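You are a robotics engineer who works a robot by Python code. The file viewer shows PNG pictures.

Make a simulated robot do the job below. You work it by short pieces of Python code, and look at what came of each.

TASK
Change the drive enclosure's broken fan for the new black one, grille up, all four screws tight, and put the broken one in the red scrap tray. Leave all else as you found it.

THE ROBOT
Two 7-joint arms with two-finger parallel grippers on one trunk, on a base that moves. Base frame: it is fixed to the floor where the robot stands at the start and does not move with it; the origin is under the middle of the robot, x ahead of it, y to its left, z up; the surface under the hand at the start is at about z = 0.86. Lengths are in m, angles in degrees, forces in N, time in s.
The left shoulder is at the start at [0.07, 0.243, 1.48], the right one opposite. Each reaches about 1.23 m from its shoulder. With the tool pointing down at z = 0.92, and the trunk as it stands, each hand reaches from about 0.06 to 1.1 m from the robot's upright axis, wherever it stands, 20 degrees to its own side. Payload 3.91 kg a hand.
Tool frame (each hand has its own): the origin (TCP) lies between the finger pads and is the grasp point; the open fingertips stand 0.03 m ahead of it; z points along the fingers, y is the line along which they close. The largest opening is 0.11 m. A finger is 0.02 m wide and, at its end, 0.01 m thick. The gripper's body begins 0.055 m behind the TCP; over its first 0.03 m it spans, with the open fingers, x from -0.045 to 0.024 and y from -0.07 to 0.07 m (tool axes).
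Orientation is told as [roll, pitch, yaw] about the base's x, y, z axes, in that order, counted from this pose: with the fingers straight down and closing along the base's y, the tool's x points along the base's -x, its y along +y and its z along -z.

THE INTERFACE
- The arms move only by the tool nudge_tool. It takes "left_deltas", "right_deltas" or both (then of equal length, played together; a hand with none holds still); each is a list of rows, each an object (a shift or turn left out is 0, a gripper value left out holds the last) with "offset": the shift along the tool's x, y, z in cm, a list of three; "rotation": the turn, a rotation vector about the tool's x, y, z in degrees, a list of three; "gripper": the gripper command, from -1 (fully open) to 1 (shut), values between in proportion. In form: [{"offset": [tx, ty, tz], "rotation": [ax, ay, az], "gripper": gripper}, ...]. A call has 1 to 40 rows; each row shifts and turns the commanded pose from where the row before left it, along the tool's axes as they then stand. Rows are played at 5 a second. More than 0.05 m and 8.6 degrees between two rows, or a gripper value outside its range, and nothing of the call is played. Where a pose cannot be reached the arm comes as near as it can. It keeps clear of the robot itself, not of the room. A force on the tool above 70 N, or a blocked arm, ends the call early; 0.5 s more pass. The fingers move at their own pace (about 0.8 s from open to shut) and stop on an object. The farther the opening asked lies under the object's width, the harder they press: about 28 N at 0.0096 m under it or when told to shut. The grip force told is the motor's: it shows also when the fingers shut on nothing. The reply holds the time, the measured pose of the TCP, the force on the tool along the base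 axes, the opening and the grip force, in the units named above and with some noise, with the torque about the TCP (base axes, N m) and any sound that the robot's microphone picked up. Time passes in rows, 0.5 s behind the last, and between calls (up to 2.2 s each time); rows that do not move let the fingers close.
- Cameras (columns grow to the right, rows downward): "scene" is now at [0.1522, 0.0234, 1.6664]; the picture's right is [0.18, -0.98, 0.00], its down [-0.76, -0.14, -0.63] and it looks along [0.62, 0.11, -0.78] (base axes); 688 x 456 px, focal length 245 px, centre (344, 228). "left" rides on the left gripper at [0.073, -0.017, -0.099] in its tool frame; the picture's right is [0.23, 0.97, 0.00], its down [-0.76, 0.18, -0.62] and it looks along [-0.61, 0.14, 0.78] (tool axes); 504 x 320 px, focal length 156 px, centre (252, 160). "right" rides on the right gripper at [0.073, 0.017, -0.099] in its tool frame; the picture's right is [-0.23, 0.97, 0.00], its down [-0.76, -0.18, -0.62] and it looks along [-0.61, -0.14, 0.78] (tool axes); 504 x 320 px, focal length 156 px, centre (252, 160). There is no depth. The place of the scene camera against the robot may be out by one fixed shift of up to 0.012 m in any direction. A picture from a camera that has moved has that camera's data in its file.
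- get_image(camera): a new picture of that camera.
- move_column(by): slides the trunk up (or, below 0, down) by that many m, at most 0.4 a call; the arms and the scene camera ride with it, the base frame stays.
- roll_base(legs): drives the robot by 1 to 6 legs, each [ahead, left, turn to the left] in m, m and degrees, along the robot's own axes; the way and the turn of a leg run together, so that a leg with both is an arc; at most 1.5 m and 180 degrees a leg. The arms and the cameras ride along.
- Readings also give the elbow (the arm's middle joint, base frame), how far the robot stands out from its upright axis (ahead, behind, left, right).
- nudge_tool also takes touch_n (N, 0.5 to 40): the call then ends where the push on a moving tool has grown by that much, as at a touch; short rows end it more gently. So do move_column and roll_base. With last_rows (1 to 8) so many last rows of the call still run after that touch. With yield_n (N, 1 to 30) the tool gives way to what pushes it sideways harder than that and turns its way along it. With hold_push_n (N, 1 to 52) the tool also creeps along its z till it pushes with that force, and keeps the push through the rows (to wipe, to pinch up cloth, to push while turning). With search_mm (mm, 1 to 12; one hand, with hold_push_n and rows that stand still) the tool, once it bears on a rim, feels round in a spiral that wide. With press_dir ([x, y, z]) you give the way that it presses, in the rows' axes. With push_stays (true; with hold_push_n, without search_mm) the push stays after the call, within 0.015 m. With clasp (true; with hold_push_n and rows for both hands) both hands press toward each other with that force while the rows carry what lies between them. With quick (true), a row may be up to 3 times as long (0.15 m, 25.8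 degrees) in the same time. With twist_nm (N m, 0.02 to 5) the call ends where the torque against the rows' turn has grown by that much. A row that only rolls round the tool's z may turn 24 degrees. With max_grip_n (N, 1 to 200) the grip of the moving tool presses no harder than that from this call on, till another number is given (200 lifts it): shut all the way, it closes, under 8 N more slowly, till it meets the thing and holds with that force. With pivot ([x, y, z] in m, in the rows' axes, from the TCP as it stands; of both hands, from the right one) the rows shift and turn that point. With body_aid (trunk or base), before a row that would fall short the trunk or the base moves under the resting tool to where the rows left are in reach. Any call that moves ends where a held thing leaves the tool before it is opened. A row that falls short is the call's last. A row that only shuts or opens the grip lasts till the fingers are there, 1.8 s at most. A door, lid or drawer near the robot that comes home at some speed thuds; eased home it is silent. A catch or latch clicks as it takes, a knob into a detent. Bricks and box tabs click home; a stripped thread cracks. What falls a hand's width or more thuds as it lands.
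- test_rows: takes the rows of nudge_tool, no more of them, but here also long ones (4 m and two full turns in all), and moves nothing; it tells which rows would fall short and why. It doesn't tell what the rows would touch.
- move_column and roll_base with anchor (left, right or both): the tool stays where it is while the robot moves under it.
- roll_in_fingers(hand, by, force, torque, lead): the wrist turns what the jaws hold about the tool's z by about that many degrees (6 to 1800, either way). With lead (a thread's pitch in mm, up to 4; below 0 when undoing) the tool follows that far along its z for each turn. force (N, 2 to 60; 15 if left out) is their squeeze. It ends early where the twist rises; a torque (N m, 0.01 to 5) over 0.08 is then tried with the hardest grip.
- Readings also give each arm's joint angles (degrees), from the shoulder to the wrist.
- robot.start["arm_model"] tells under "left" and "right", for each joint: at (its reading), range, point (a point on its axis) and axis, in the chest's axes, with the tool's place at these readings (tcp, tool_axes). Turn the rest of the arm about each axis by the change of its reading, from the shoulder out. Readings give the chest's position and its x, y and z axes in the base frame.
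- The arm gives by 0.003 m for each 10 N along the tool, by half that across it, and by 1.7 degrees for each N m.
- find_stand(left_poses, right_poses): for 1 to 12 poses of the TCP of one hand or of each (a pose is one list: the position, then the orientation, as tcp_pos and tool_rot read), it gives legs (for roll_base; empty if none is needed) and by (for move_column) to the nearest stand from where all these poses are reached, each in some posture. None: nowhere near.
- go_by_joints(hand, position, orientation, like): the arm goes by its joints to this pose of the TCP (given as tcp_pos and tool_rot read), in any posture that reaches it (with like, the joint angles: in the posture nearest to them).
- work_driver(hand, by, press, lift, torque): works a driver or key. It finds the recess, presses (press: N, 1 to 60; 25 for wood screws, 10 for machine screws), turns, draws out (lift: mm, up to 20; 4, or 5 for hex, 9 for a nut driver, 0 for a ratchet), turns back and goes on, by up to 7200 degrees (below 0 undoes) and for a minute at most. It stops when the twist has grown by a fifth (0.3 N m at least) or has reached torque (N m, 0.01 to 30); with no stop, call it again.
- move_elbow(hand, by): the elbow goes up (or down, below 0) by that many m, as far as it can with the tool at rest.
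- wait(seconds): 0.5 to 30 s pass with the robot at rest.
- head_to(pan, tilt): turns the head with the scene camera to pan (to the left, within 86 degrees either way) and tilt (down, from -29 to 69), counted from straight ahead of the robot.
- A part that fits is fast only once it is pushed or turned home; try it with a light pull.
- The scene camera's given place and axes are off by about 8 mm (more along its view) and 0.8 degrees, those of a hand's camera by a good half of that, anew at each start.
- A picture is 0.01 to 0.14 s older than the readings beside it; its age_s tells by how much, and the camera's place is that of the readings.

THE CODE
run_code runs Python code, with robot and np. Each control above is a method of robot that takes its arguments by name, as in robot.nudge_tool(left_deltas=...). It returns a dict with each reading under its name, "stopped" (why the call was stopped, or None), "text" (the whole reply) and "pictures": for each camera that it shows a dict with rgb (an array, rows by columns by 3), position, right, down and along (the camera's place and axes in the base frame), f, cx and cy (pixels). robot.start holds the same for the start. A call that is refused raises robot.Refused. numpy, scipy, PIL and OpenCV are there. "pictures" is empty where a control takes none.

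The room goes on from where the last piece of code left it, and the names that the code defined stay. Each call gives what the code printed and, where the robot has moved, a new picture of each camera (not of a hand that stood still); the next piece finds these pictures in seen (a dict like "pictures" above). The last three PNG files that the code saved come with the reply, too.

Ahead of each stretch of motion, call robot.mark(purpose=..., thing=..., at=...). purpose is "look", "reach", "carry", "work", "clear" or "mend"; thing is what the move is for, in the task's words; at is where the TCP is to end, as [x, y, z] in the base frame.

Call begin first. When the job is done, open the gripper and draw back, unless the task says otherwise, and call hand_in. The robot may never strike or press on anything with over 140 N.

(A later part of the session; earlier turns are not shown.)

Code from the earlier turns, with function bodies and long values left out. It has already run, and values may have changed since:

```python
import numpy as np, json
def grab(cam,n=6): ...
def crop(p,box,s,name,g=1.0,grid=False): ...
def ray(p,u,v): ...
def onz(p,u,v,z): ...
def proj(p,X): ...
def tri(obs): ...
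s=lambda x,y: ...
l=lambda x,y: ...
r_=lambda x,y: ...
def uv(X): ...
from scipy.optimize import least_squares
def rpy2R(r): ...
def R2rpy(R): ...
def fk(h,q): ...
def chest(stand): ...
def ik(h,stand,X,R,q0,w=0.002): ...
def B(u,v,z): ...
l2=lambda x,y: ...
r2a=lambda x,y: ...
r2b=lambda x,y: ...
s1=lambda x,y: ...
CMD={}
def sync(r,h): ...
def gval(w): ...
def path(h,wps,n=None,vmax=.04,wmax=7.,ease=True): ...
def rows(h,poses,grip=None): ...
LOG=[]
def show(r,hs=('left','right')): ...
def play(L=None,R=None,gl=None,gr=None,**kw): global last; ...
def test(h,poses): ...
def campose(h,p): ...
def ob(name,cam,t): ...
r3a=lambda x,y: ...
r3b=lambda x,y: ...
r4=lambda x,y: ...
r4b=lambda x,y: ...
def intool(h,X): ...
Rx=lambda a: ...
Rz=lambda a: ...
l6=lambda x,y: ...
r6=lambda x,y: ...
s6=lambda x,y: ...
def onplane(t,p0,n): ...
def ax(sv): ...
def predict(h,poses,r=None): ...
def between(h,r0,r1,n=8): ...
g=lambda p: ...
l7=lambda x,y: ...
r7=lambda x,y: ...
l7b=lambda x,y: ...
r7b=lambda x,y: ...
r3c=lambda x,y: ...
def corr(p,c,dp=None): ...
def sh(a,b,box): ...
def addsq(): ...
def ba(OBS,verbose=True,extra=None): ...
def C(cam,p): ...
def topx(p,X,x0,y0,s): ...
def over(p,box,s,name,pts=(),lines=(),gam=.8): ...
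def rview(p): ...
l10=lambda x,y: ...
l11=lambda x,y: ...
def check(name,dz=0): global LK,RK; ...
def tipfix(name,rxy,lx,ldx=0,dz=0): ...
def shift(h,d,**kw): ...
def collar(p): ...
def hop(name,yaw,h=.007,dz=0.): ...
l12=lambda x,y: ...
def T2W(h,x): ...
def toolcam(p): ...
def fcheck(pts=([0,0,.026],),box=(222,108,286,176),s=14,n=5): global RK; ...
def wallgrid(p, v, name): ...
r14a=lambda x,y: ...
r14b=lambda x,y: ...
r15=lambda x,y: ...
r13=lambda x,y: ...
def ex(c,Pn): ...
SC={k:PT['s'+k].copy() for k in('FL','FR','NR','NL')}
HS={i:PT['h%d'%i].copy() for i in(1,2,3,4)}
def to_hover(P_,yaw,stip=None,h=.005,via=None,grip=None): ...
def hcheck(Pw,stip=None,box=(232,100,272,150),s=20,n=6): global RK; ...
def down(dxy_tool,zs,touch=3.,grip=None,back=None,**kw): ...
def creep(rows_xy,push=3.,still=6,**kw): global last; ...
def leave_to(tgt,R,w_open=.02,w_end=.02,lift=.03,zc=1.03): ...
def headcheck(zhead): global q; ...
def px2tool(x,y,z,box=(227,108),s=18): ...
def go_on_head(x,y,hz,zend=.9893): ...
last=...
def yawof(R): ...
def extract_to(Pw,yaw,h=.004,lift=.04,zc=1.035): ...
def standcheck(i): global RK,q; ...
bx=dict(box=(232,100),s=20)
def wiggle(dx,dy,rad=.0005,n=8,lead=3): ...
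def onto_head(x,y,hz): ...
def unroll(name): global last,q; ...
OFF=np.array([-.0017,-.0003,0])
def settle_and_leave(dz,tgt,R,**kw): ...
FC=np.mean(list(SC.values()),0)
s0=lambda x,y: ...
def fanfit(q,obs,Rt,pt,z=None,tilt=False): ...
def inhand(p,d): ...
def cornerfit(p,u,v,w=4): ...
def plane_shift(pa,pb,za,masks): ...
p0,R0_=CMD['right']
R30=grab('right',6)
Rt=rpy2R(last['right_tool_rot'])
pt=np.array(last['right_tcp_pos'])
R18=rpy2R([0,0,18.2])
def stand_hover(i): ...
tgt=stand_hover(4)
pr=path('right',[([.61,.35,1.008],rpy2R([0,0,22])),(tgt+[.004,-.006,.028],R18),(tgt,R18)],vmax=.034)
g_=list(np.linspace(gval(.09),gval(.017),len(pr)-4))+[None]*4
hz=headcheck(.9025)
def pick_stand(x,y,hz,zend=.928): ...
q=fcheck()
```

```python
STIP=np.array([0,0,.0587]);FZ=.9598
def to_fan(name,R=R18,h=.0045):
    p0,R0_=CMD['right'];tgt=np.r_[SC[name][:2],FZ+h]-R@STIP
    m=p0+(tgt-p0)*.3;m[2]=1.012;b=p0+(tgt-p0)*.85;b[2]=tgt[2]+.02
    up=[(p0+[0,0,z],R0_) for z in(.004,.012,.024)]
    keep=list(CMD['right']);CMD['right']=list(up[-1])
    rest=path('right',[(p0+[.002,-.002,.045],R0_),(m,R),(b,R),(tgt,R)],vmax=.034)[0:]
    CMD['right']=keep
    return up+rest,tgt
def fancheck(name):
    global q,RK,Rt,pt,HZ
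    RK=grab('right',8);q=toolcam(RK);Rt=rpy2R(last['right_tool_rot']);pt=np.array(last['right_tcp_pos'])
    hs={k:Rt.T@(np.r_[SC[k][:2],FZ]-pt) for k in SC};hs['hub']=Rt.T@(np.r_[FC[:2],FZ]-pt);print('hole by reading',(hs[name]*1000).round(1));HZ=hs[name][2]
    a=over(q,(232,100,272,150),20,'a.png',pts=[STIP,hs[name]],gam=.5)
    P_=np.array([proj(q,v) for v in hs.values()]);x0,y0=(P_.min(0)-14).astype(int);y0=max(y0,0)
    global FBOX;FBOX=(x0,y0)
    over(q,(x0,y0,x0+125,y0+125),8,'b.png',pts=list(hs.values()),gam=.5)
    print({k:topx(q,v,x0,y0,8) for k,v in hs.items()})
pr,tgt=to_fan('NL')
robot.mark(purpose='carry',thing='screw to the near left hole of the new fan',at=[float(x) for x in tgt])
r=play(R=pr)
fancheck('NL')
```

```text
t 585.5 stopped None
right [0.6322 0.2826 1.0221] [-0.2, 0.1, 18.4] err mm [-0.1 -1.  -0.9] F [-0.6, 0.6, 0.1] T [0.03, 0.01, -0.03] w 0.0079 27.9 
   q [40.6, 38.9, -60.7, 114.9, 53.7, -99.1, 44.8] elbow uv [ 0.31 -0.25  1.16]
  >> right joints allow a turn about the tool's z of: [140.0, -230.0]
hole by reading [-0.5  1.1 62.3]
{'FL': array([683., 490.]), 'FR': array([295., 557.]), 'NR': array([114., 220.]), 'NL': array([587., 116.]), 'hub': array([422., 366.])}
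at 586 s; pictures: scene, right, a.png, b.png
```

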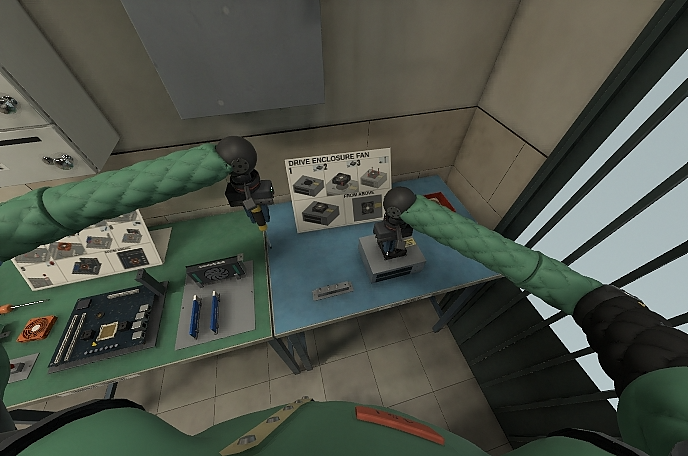

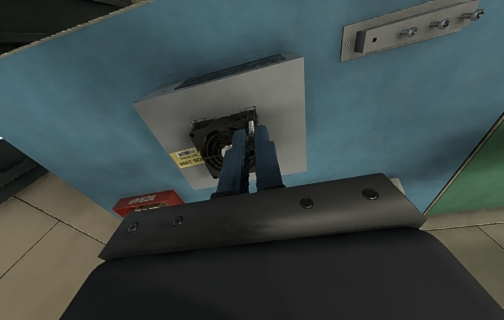

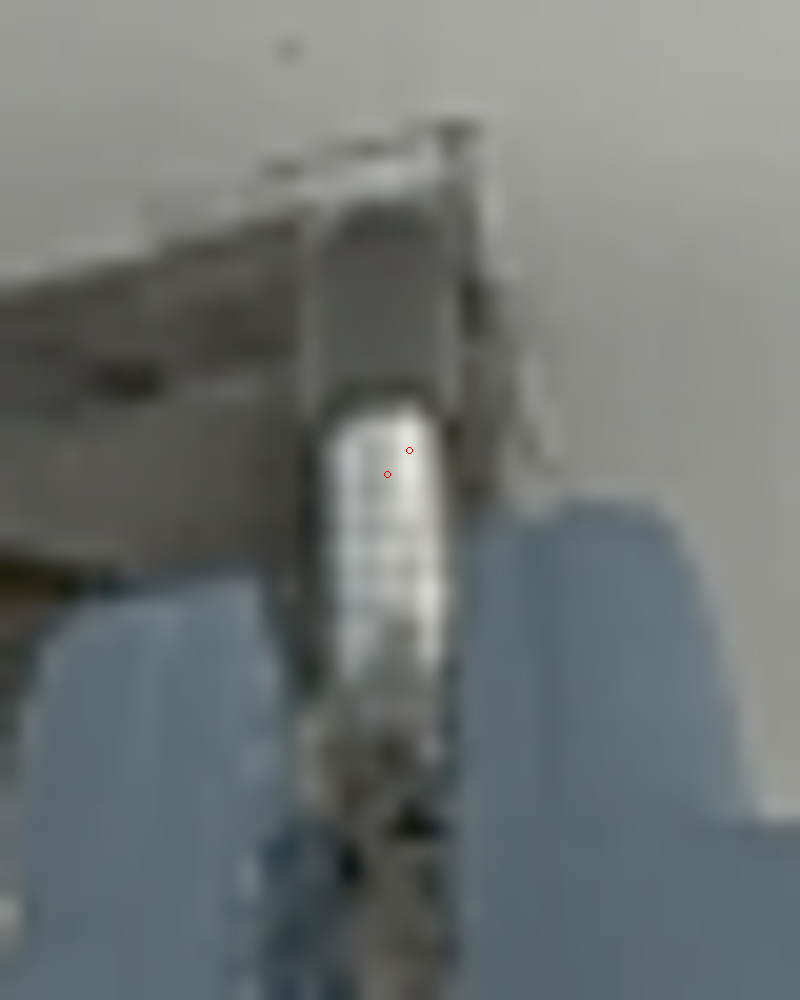

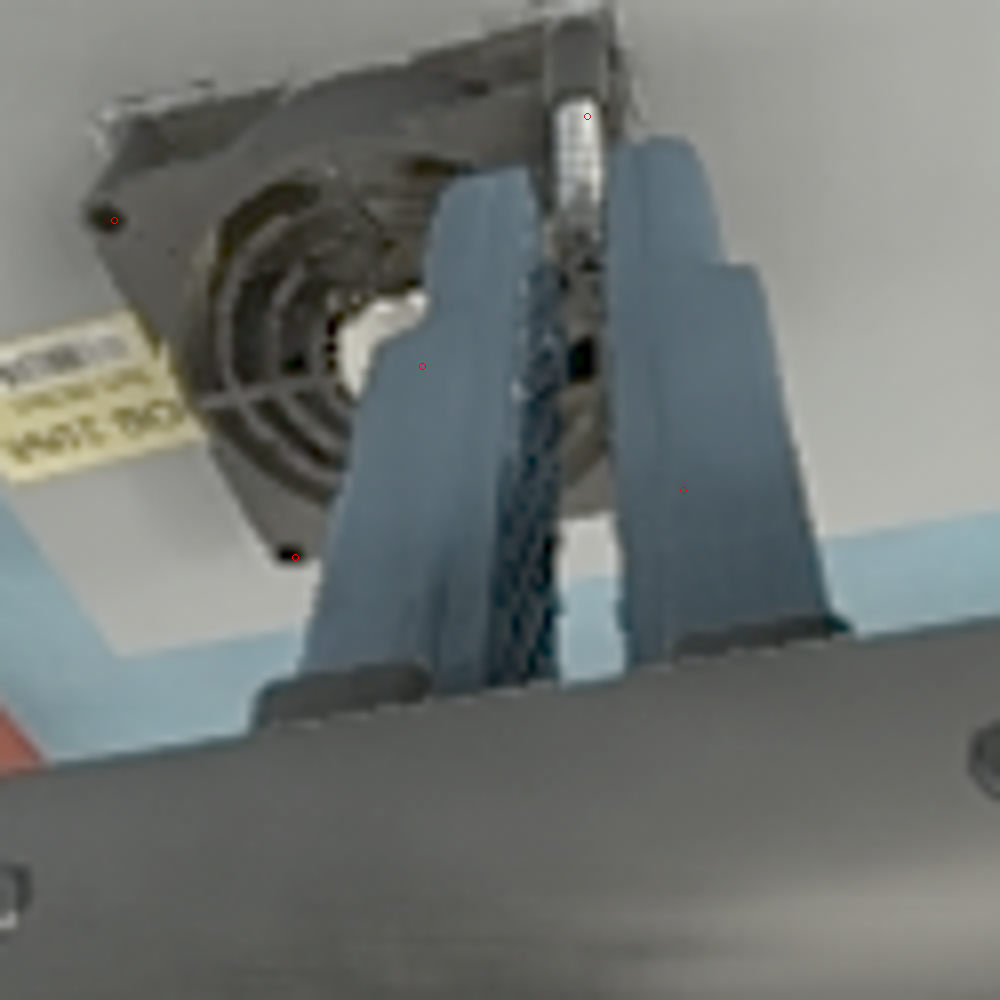

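```python
def holefrom(d,name):
    o={n:(FBOX[0]+x/8,FBOX[1]+y/8) for n,(x,y) in d.items()}
    def f(x):
        P_={n:np.r_[(SC[n] if n!='hub' else FC)[:2],FZ]+x for n in o}
        return np.r_[np.concatenate([proj(q,Rt.T@(P_[n]-pt))-np.array(o[n]) for n in o]),x[2]/.001*.3]
    s_=least_squares(f,np.zeros(3),x_scale=.001);H_=Rt.T@(np.r_[SC[name][:2],FZ]+s_.x-pt)
    print('shift',(s_.x*1000).round(1),s_.fun.round(2),'hole',(H_*1000).round(1),topx(q,H_,232,100,20));return H_
H_=holefrom(dict(NR=(105,218),FR=(290,555)),'NL')
tp=px2tool(385,438,.0585,**bx);e=H_-tp;print(tp,e)
r=creep(wiggle(e[0],e[1],0,lead=1)+[(0,0)]*3+wiggle(0,0,.0005,6,lead=1)[1:],push=2.5,still=9)
fancheck('NL')
```

```text
shift [-0.4 -1.1  0.1] [ 0.12 -0.04 -0.15  0.05  0.02] hole [ 0.2  0.2 62.2] [390. 442.]
[0.0022 0.0004 0.0585] [-0.002  -0.0002  0.0037]
t 589.7 stopped None
right [0.6337 0.2836 1.0076] [-0.2, 0.1, 18.3] err mm [  1.4   0.  -15.4] F [-0.8, 0.4, 0.1] T [-0.02, 0.04, -0.02] w 0.0079 28.3 
   q [39.9, 38.6, -61.2, 113.6, 52.8, -97.9, 44.1] elbow uv [ 0.31 -0.25  1.16]
  >> right joints allow a turn about the tool's z of: [150.0, -230.0]
hole by reading [ 1.2  0.6 47.8]
{'FL': array([724., 502.]), 'FR': array([314., 571.]), 'NR': array([114., 224.]), 'NL': array([620., 114.]), 'hub': array([445., 375.])}
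at 590 s; pictures: scene, right, a.png, b.png
```

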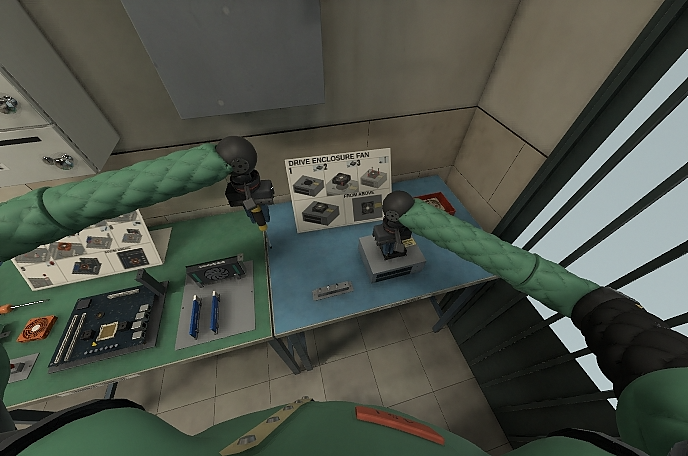

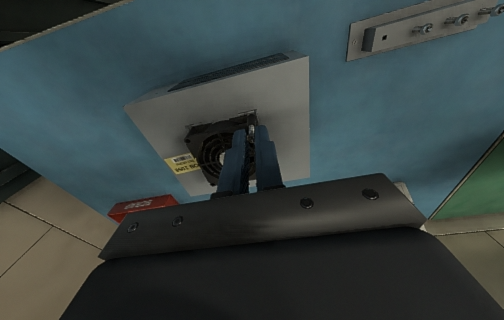

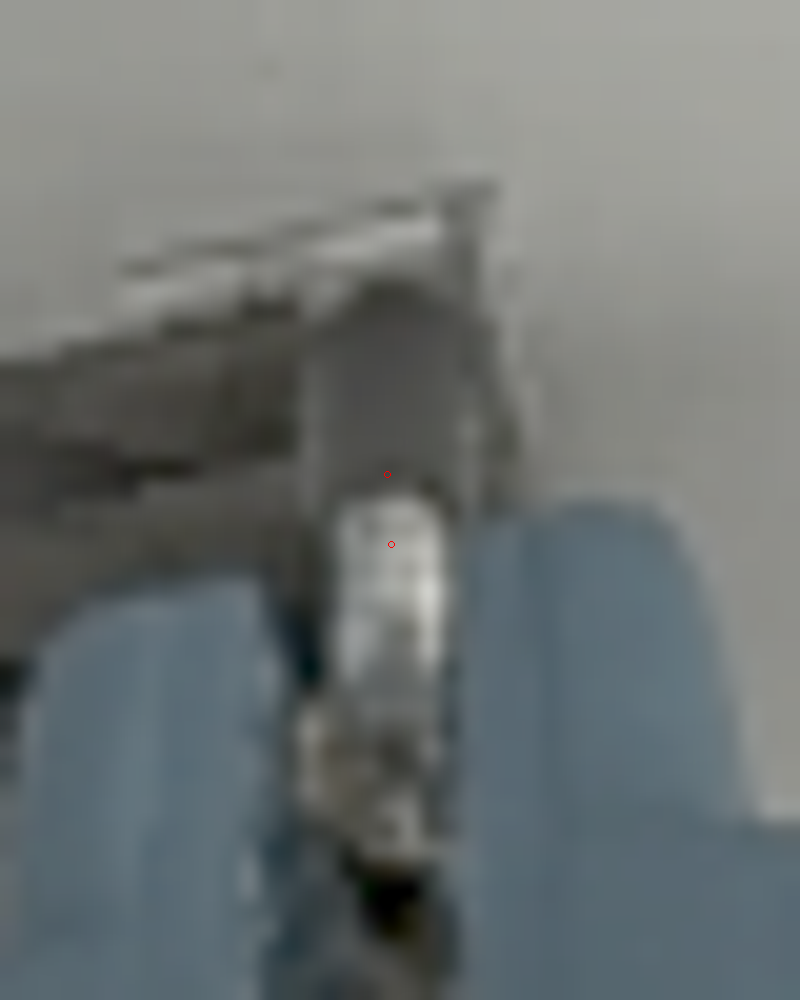

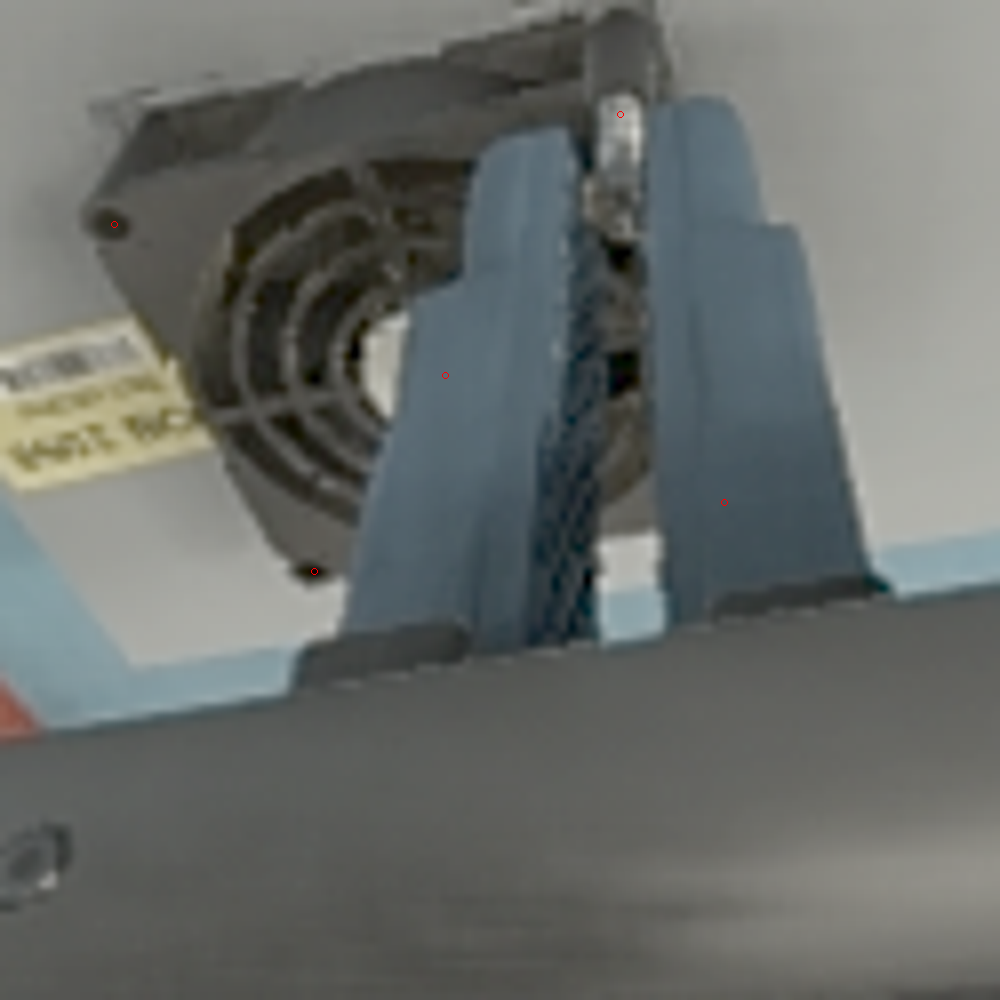

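```python
r=creep([(.0002,0)]*3,push=3.,still=13)
q=fcheck()
```

```text
t 593.1 stopped None
right [0.6335 0.2831 0.9915] [-0.1, 0.1, 18.3] err mm [ -0.2  -0.5 -16.1] F [-1.5, -3.4, 3.4] T [-0.1, 0.05, -0.01] w 0.0079 28.2 
   q [39.2, 38.5, -61.6, 112.7, 52.0, -96.7, 43.6] elbow uv [ 0.3  -0.25  1.15]
  >> right joints allow a turn about the tool's z of: [150.0, -230.0]
at 593 s; pictures: scene, right, a.png
```

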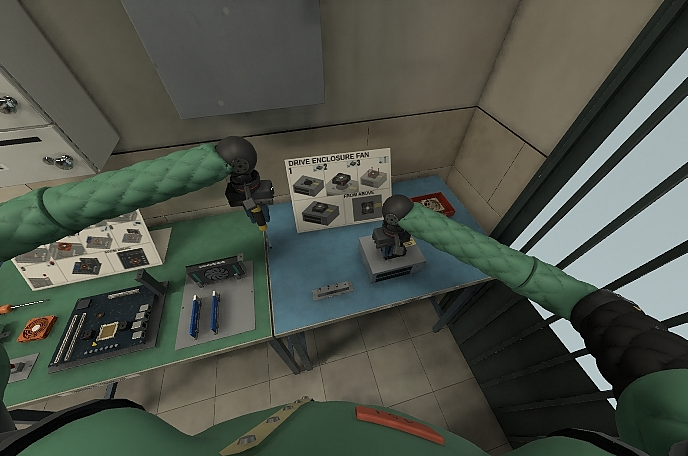

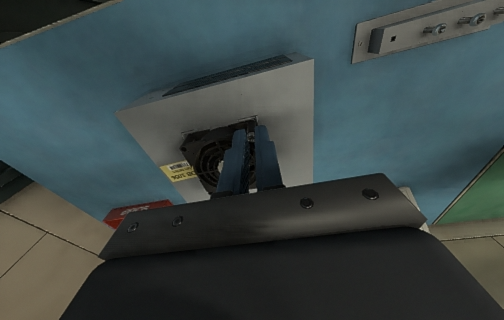

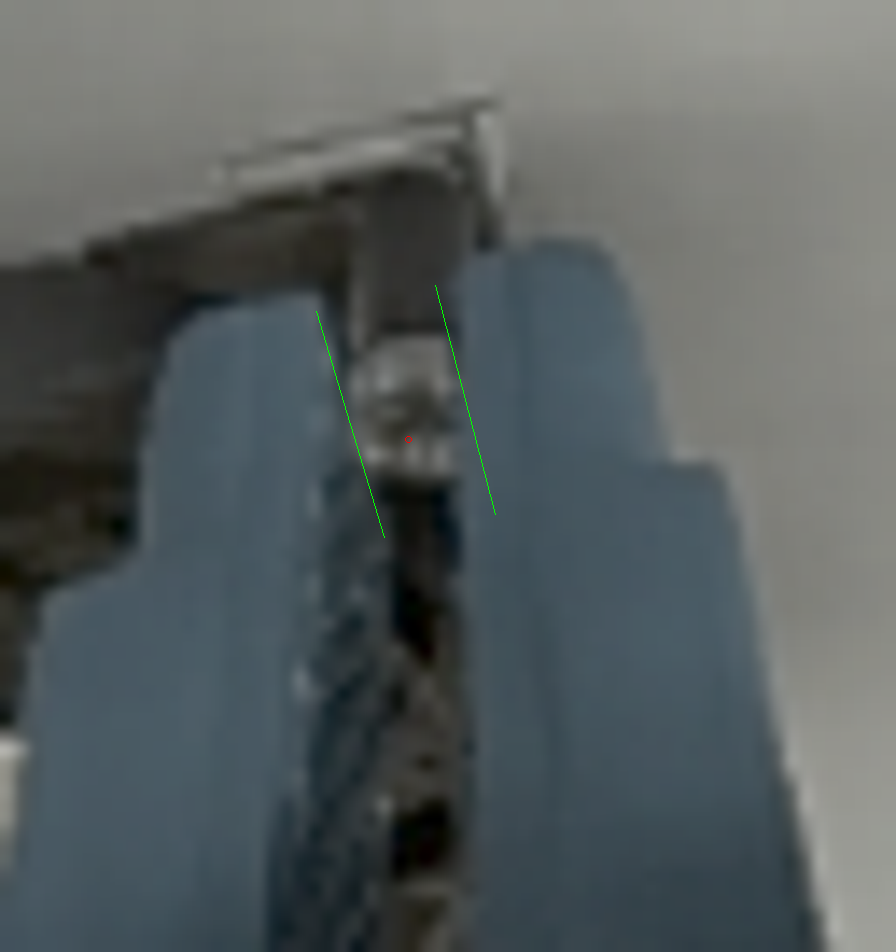

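```python
def rollin(name,by=1080):
    global last,q
    robot.mark(purpose='work',thing=name,at=[float(x) for x in CMD['right'][0]-[0,0,.002]])
    r=robot.roll_in_fingers(hand='right',by=by,force=15,lead=0.7);last=r;LOG.append(r)
    show(r,['right']);sync(r,'right');q=fcheck();return r
r=rollin('near left screw of the new fan')
```

```text
t 654.7 stopped None
right [0.6314 0.2822 0.9908] [0.5, 1.3, -138.3] err mm [-2.1 -0.9 -0.7] F [-0.4, 1.1, 3.7] T [-0.01, 0.02, -0.01] w 0.0148 0.0 
   q [14.5, 16.7, -26.5, 113.2, 23.5, -115.6, 172.8] elbow uv [ 0.23 -0.05  0.99]
  >> fingers rolled: 630.0
  >> strokes: 9
at 655 s; pictures: scene, right, a.png
```

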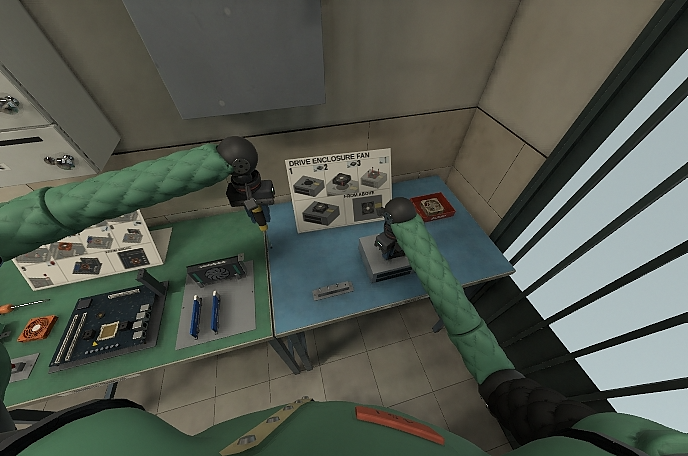

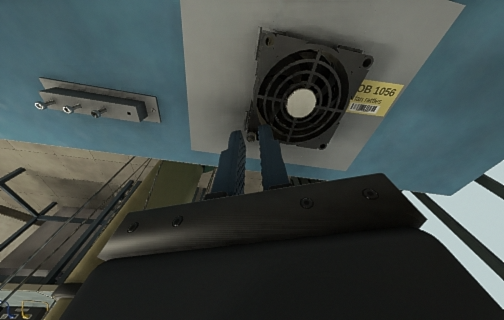

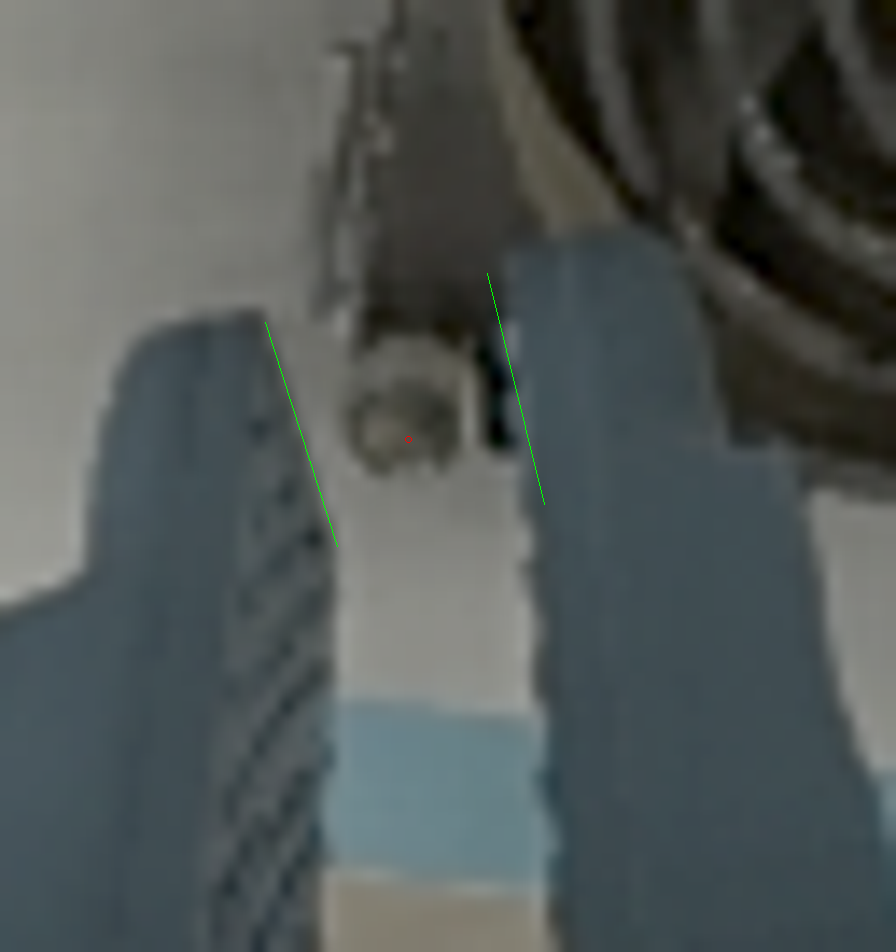

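```python
def to_stand(i,y0,y1=18.2):
    p0,R0_=CMD['right'];tgt=stand_hover(i);Y=lambda t:rpy2R([0,0,y0+(y1-y0)*t])
    a=p0+[0,0,.018];m=p0+(tgt-p0)*.3;m[2]=1.018;m2=p0+(tgt-p0)*.68;m2[2]=1.0;b=p0+(tgt-p0)*.96;b[2]=tgt[2]+.022
    return path('right',[(a,Y(.06)),(m,Y(.4)),(m2,Y(.75)),(b,Y(.98)),(tgt,Y(1))],vmax=.032,wmax=8.)
pr=to_stand(3,-138.3)
print(len(pr),max(np.linalg.norm(x['rotation']) for x in rows('right',pr)))
robot.mark(purpose='reach',thing='screw in the stand',at=[float(x) for x in stand_hover(3)])
r=play(R=pr,gr=gval(.017))
hz=headcheck(.9025)
```

```text
22 7.771012252455138
t 659.5 stopped None
right [0.5414 0.4517 0.9394] [0.0, 0.2, 18.2] err mm [ 0.6 -0.5 -0.1] F [0.3, 0.6, -0.3] T [-0.03, 0.03, 0.03] w 0.0167 0.1 
   q [45.3, 26.5, -81.5, 111.9, 48.4, -92.4, 63.1] elbow uv [ 0.4  -0.17  1.14]
  >> right joints allow a turn about the tool's z of: [150.0, -260.0]
at 660 s; pictures: scene, right, a.png
```

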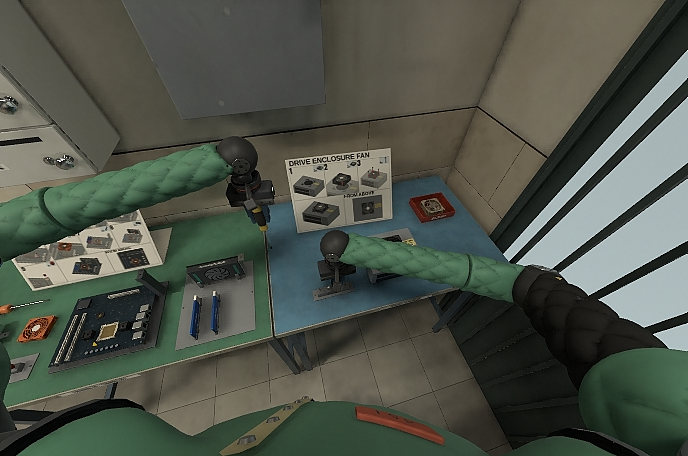

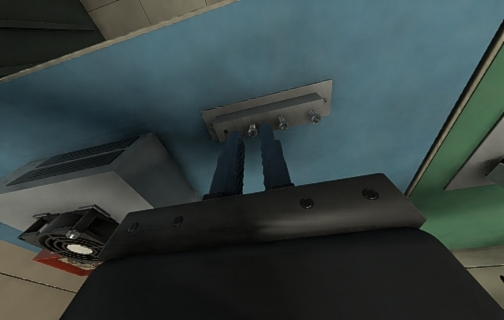

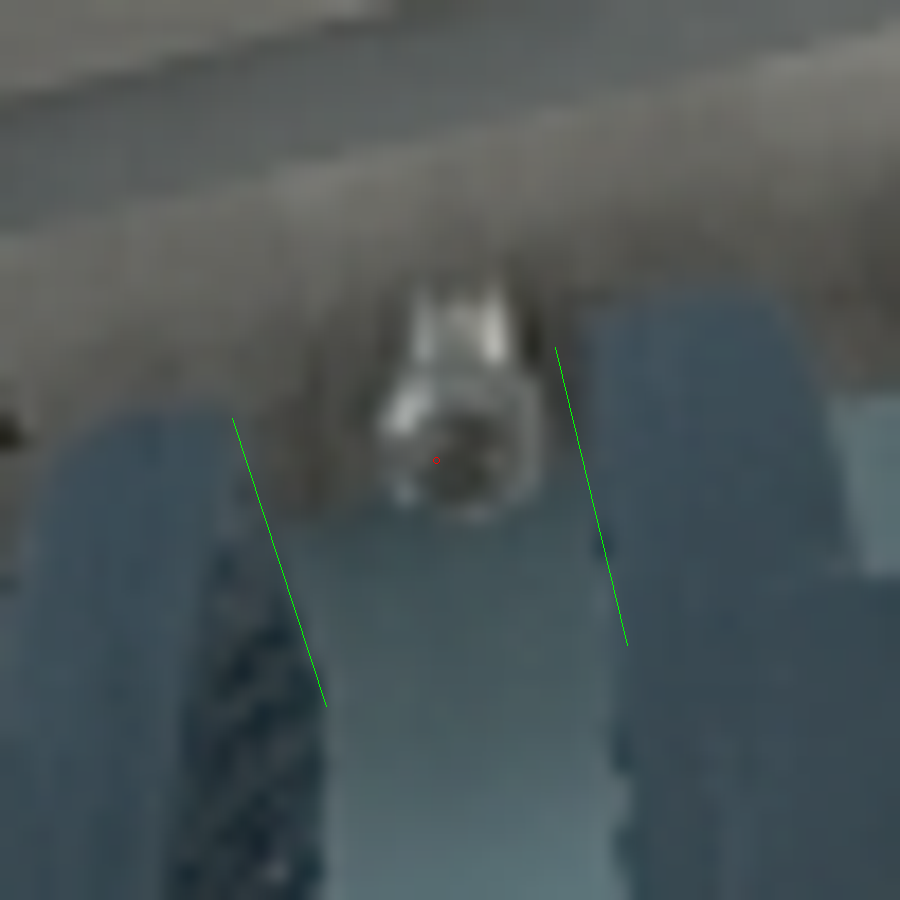

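```python
r=pick_stand(462,455,hz)
def to_fan(name,yaw=108.2,h=.0045):
    p0,R0_=CMD['right'];y0=R2rpy(R0_)[2];Y=lambda t:rpy2R([0,0,y0+(yaw-y0)*t]);R=Y(1)
    tgt=np.r_[SC[name][:2],FZ+h]-R@STIP
    m=p0+(tgt-p0)*.25;m[2]=1.015;b=p0+(tgt-p0)*.85;b[2]=tgt[2]+.022;m2=p0+(tgt-p0)*.55;m2[2]=1.045
    up=[(p0+[0,0,z],R0_) for z in(.004,.012,.024)]
    keep=list(CMD['right']);CMD['right']=list(up[-1])
    rest=path('right',[(p0+[.002,-.002,.045],Y(.06)),(m,Y(.35)),(m2,Y(.65)),(b,Y(.92)),(tgt,R)],vmax=.034,wmax=7.5)
    CMD['right']=keep
    return up+rest,tgt
if .007<r['right_grip_width']<.009:
    pr,tgt=to_fan('FR')
    robot.mark(purpose='carry',thing='screw to the far right hole of the new fan',at=[float(x) for x in tgt])
    r=play(R=pr)
    fancheck('FR')
```

```text
offset mm [-0.4  0.9 36.9]
t 660.9 stopped None
right [0.54   0.452  0.9283] [0.0, 0.4, 18.2] err mm [-1.5 -0.7  0.3] F [-1.0, 0.3, 1.2] T [-0.02, 0.03, 0.04] w 0.0079 27.9 
   q [44.7, 26.3, -81.8, 110.9, 47.8, -91.7, 62.7] elbow uv [ 0.39 -0.17  1.13]
  >> right joints allow a turn about the tool's z of: [160.0, -260.0]
t 665.1 stopped None
right [0.7219 0.2379 1.0231] [0.2, -0.1, 108.2] err mm [-0.6  0.   0.1] F [-0.7, 0.1, 0.3] T [0.03, 0.0, -0.02] w 0.0079 27.6 
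   q [64.8, 43.7, -86.3, 104.2, 68.7, -81.0, -46.6] elbow uv [ 0.37 -0.31  1.31]
  >> right joints allow a turn about the tool's z of: [240.0, -130.0]
hole by reading [ 0.3 -0.8 63.3]
{'FL': array([217., 612.]), 'FR': array([117., 238.]), 'NR': array([649., 117.]), 'NL': array([641., 535.]), 'hub': array([402., 400.])}
at 665 s; pictures: scene, right, a.png, b.png
```

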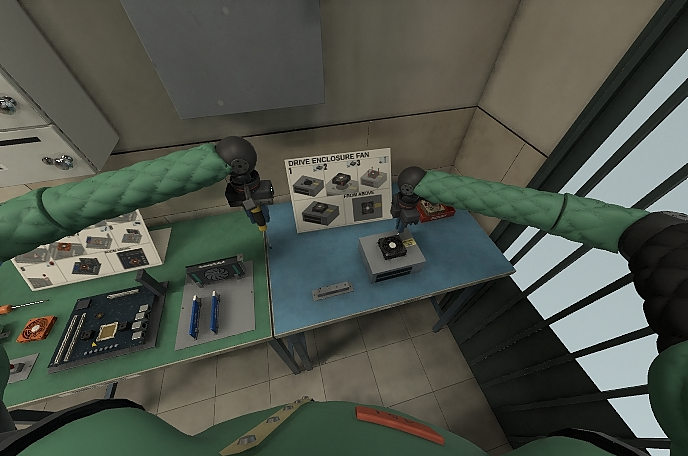

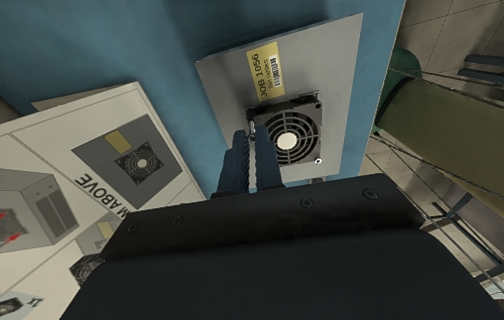

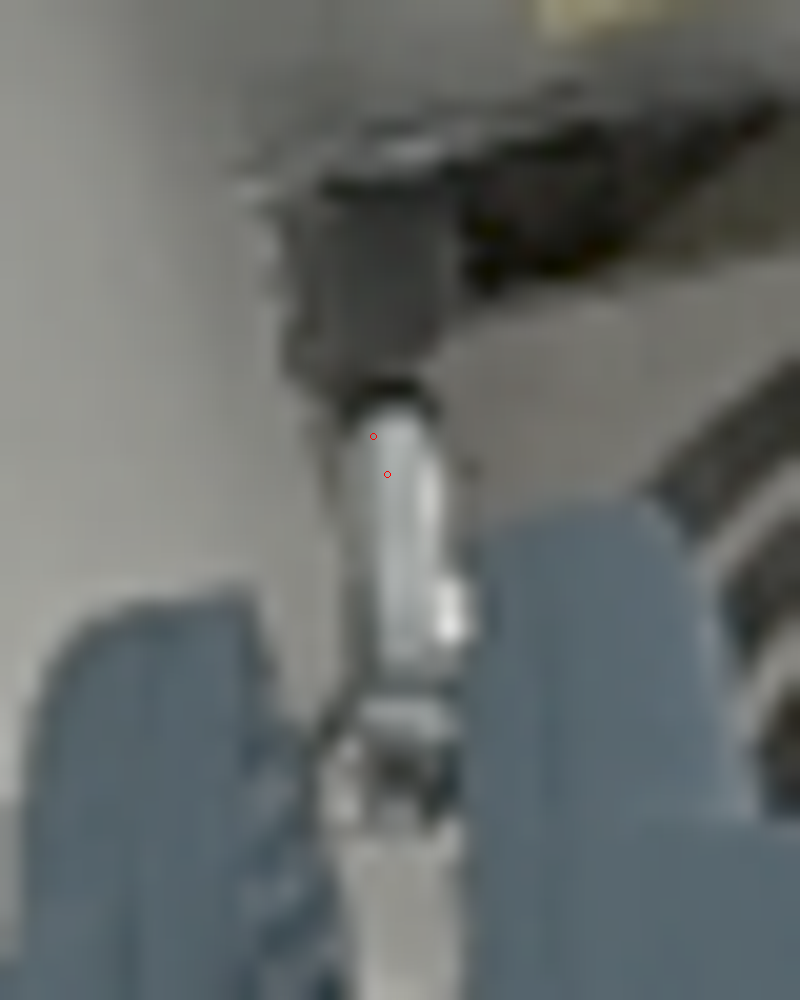

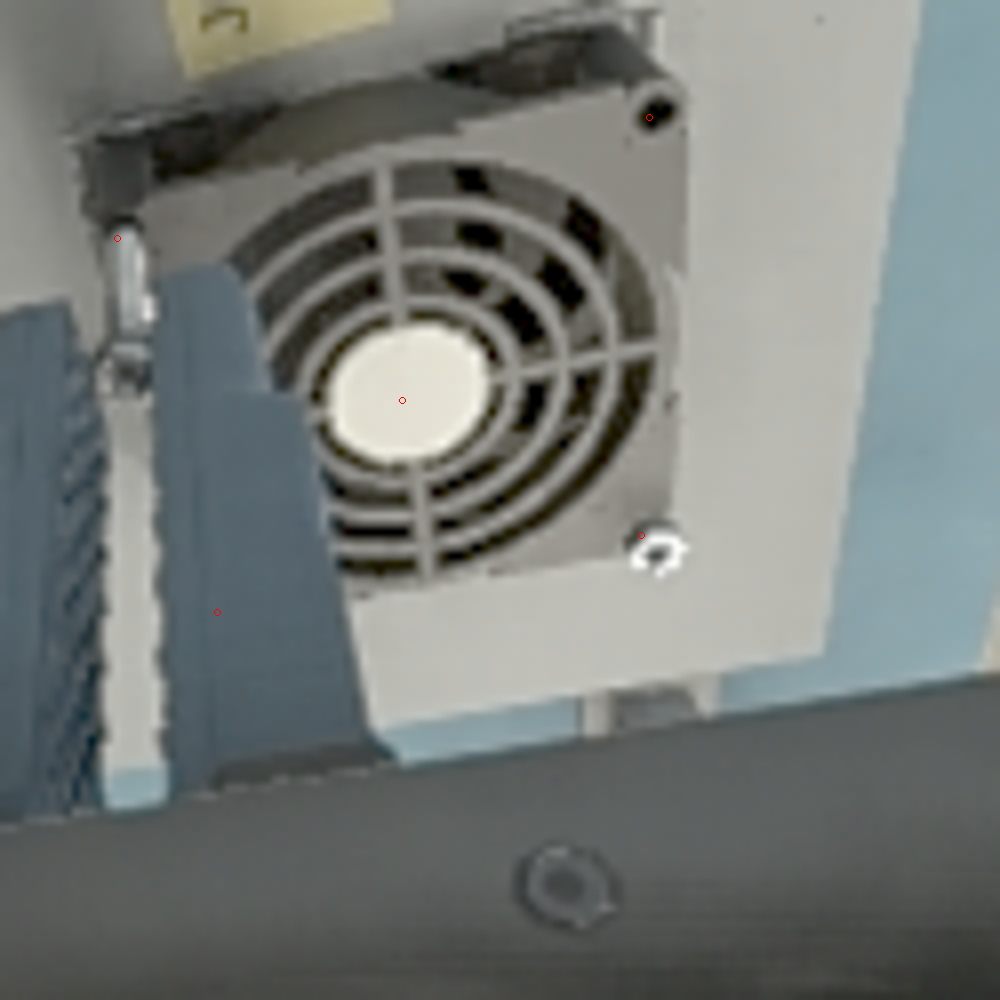

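```python
H_=holefrom(dict(NR=(657,112),hub=(409,393)),'FR')
dlt=pt+Rt@H_-np.r_[SC['FR'][:2],FZ]
for dz in(0,.003,.0045,.006): print(dz,topx(q,Rt.T@(np.r_[SC['NL'][:2],FZ+dz]+dlt-pt),FBOX[0],FBOX[1],8))
tp=px2tool(393,440,.0587,**bx);e=H_-tp;print(tp,e)
r=creep(wiggle(e[0],e[1],0,lead=1)+[(0,0)]*3+wiggle(0,0,.0005,6,lead=1)[1:],push=2.5,still=9)
q=fcheck()
```

```text
shift [-1.  -0.8 -0.4] [ 0.01 -0.14 -0.01  0.19 -0.12] hole [ 0.7  0.4 63.7] [392. 420.]
0 [647. 530.]
0.003 [653. 542.]
0.0045 [656. 547.]
0.006 [660. 553.]
[0.0018 0.0008 0.0587] [-0.0011 -0.0004  0.005 ]
t 669.4 stopped None
right [0.7218 0.2394 1.0037] [0.2, -0.1, 108.2] err mm [ -0.7   1.5 -19.3] F [-0.5, 0.4, 1.2] T [0.0, -0.01, -0.01] w 0.0079 27.9 
   q [63.7, 43.3, -86.7, 103.2, 67.7, -80.0, -46.8] elbow uv [ 0.37 -0.31  1.3 ]
  >> right joints allow a turn about the tool's z of: [250.0, -130.0]
at 669 s; pictures: scene, right, a.png
```

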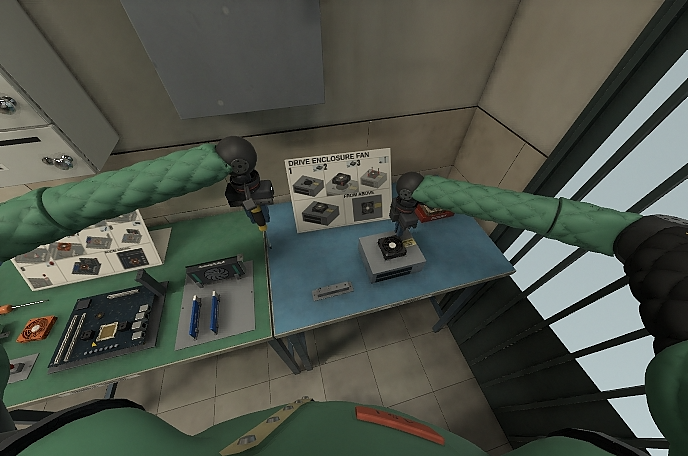

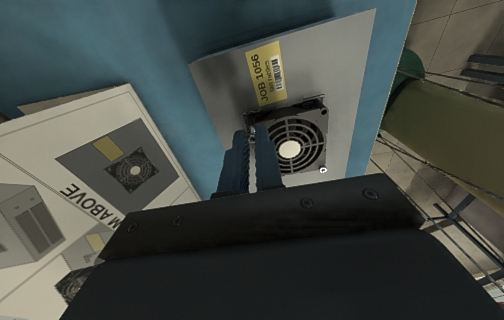

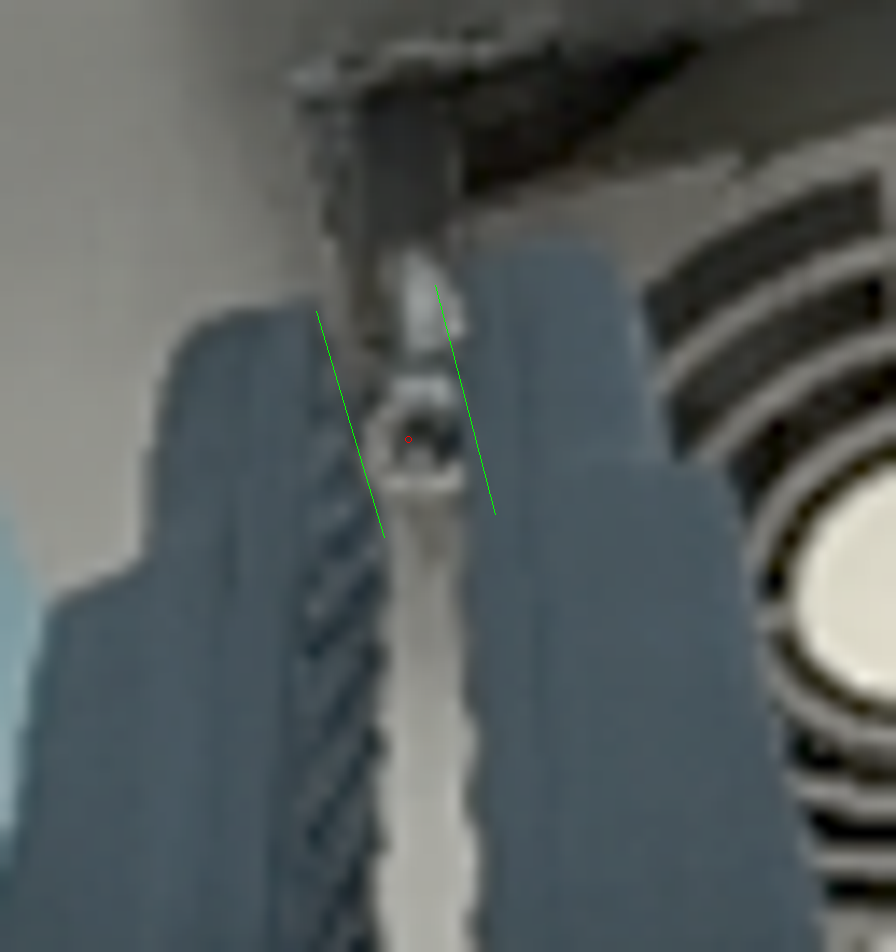

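```python
r=creep([(.0001,0)]*2,push=3.,still=12)
q=fcheck()
```

```text
t 672.4 stopped None
right [0.7218 0.2388 0.9913] [0.2, -0.1, 108.2] err mm [  0.   -0.6 -12.4] F [0.2, -0.1, 4.0] T [0.01, 0.04, 0.0] w 0.0079 28.3 
   q [63.0, 42.9, -86.9, 102.3, 67.0, -79.2, -47.1] elbow uv [ 0.37 -0.3   1.29]
  >> right joints allow a turn about the tool's z of: [250.0, -130.0]
at 672 s; pictures: scene, right, a.png
```

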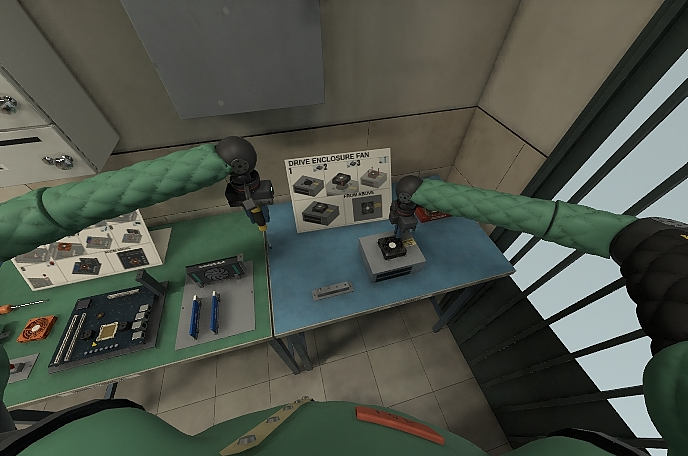

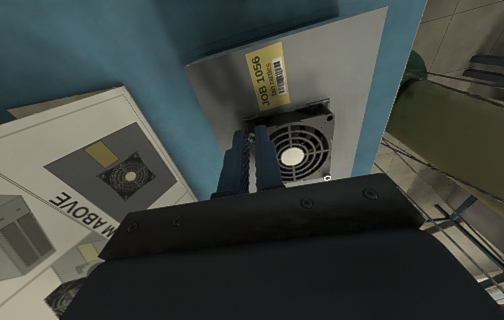

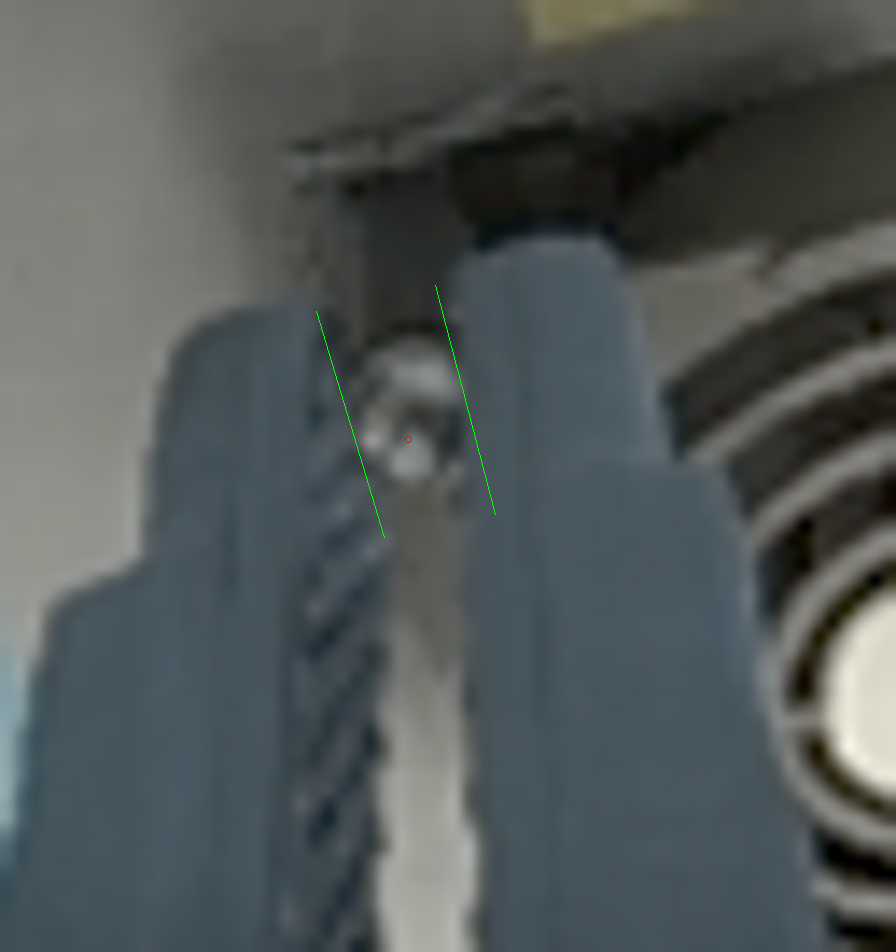

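```python
def roll(sign,dz=0.):
    a=[8.]+[164/7]*7+[8.]
    return [{'rotation':[0,0,sign*x],**({'offset':[0,0,dz*100]} if i==0 and dz else {})} for i,x in enumerate(a)]
def raw(rw,**kw):
    global last
    r=robot.nudge_tool(right_deltas=rw,**kw);last=r;LOG.append(r);show(r,['right']);sync(r,'right');return r
def regrip_stroke(dz=.0002): return [{'gripper':gval(.015)}]+roll(-1)+[{'gripper':1.0}]+roll(1,dz)
robot.mark(purpose='work',thing='far right screw of the new fan',at=[.722,.238,.99])
r=raw(roll(1),hold_push_n=3.)
q=fcheck()
```

```text
t 675.2 stopped None
right [0.7222 0.2376 0.9902] [-0.1, -0.2, -72.0] err mm [ 0.4 -1.2 -1.1] F [1.8, -3.5, 0.8] T [-0.14, 0.0, 0.02] w 0.0079 28.3 
   q [41.9, 37.8, -58.2, 102.4, 53.7, -95.1, 124.2] elbow uv [ 0.32 -0.25  1.16]
  >> right joints allow a turn about the tool's z of: [70.0, -310.0]
at 675 s; pictures: scene, right, a.png
```

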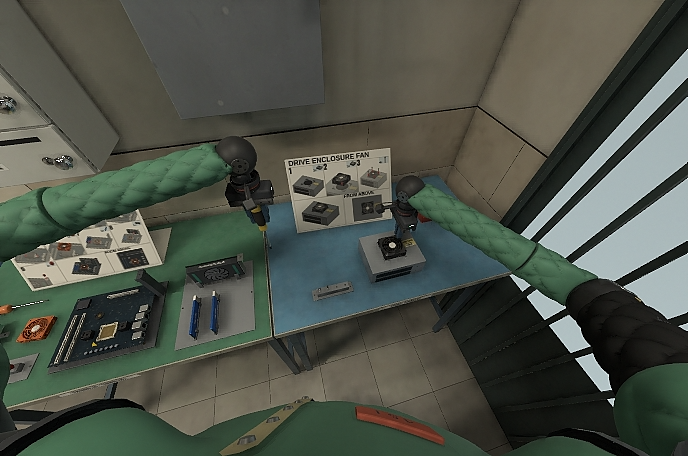

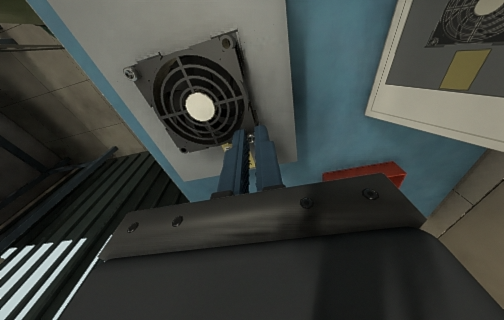

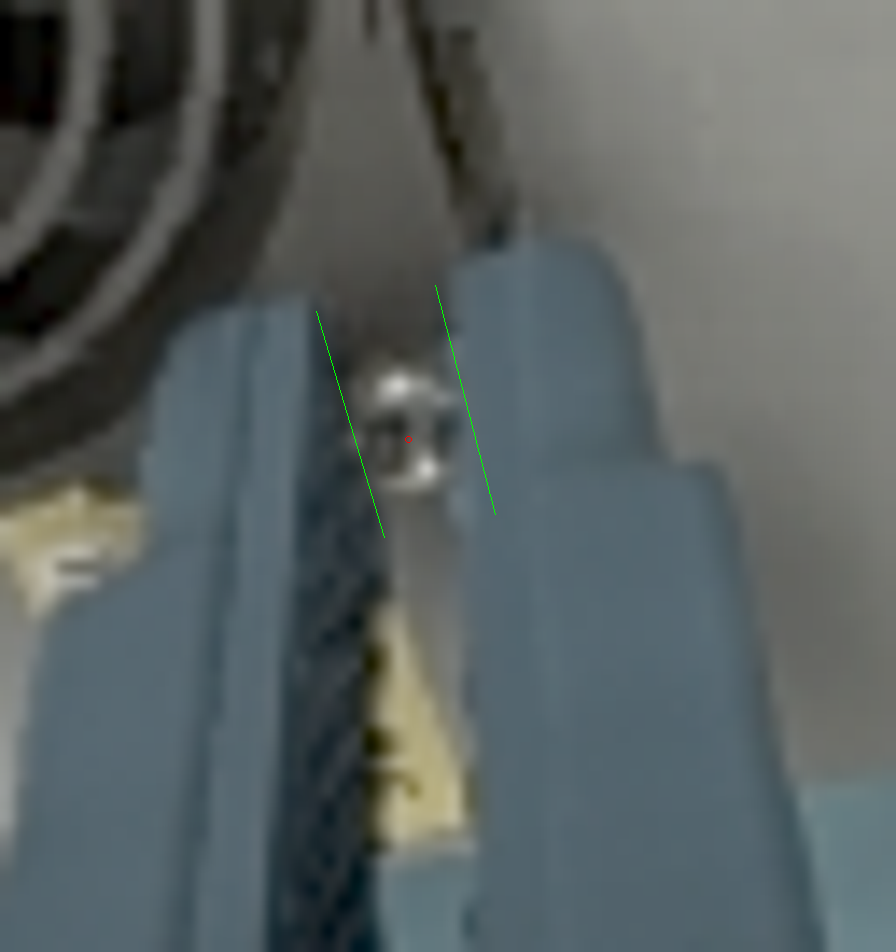

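```python
r=raw(regrip_stroke()+regrip_stroke())
def pulltest():
    r=raw([{'offset':[0,0,-.1]},{'offset':[0,0,-.1]},{'offset':[0,0,0]},{'offset':[0,0,0]},{'offset':[0,0,0]}]);return r
q=fcheck()
r=pulltest()
```

```text
t 685.7 stopped None
right [0.7228 0.2366 0.9899] [-0.2, -0.3, -72.0] err mm [ 0.6 -1.  -0.3] F [3.3, -5.0, 1.6] T [-0.15, -0.06, 0.0] w 0.0079 28.1 
   q [42.2, 37.9, -58.7, 102.2, 53.9, -94.8, 124.4] elbow uv [ 0.32 -0.25  1.17]
  >> right joints allow a turn about the tool's z of: [70.0, -310.0]
t 686.8 stopped None
right [0.7228 0.2366 0.9899] [-0.1, -0.3, -72.1] err mm [0. 0. 0.] F [3.6, -5.1, -1.9] T [-0.17, -0.11, -0.01] w 0.0079 28.0 
   q [42.2, 38.0, -58.7, 102.4, 53.9, -94.8, 124.5] elbow uv [ 0.32 -0.25  1.17]
  >> right joints allow a turn about the tool's z of: [70.0, -310.0]
at 687 s; pictures: scene, a.png
```

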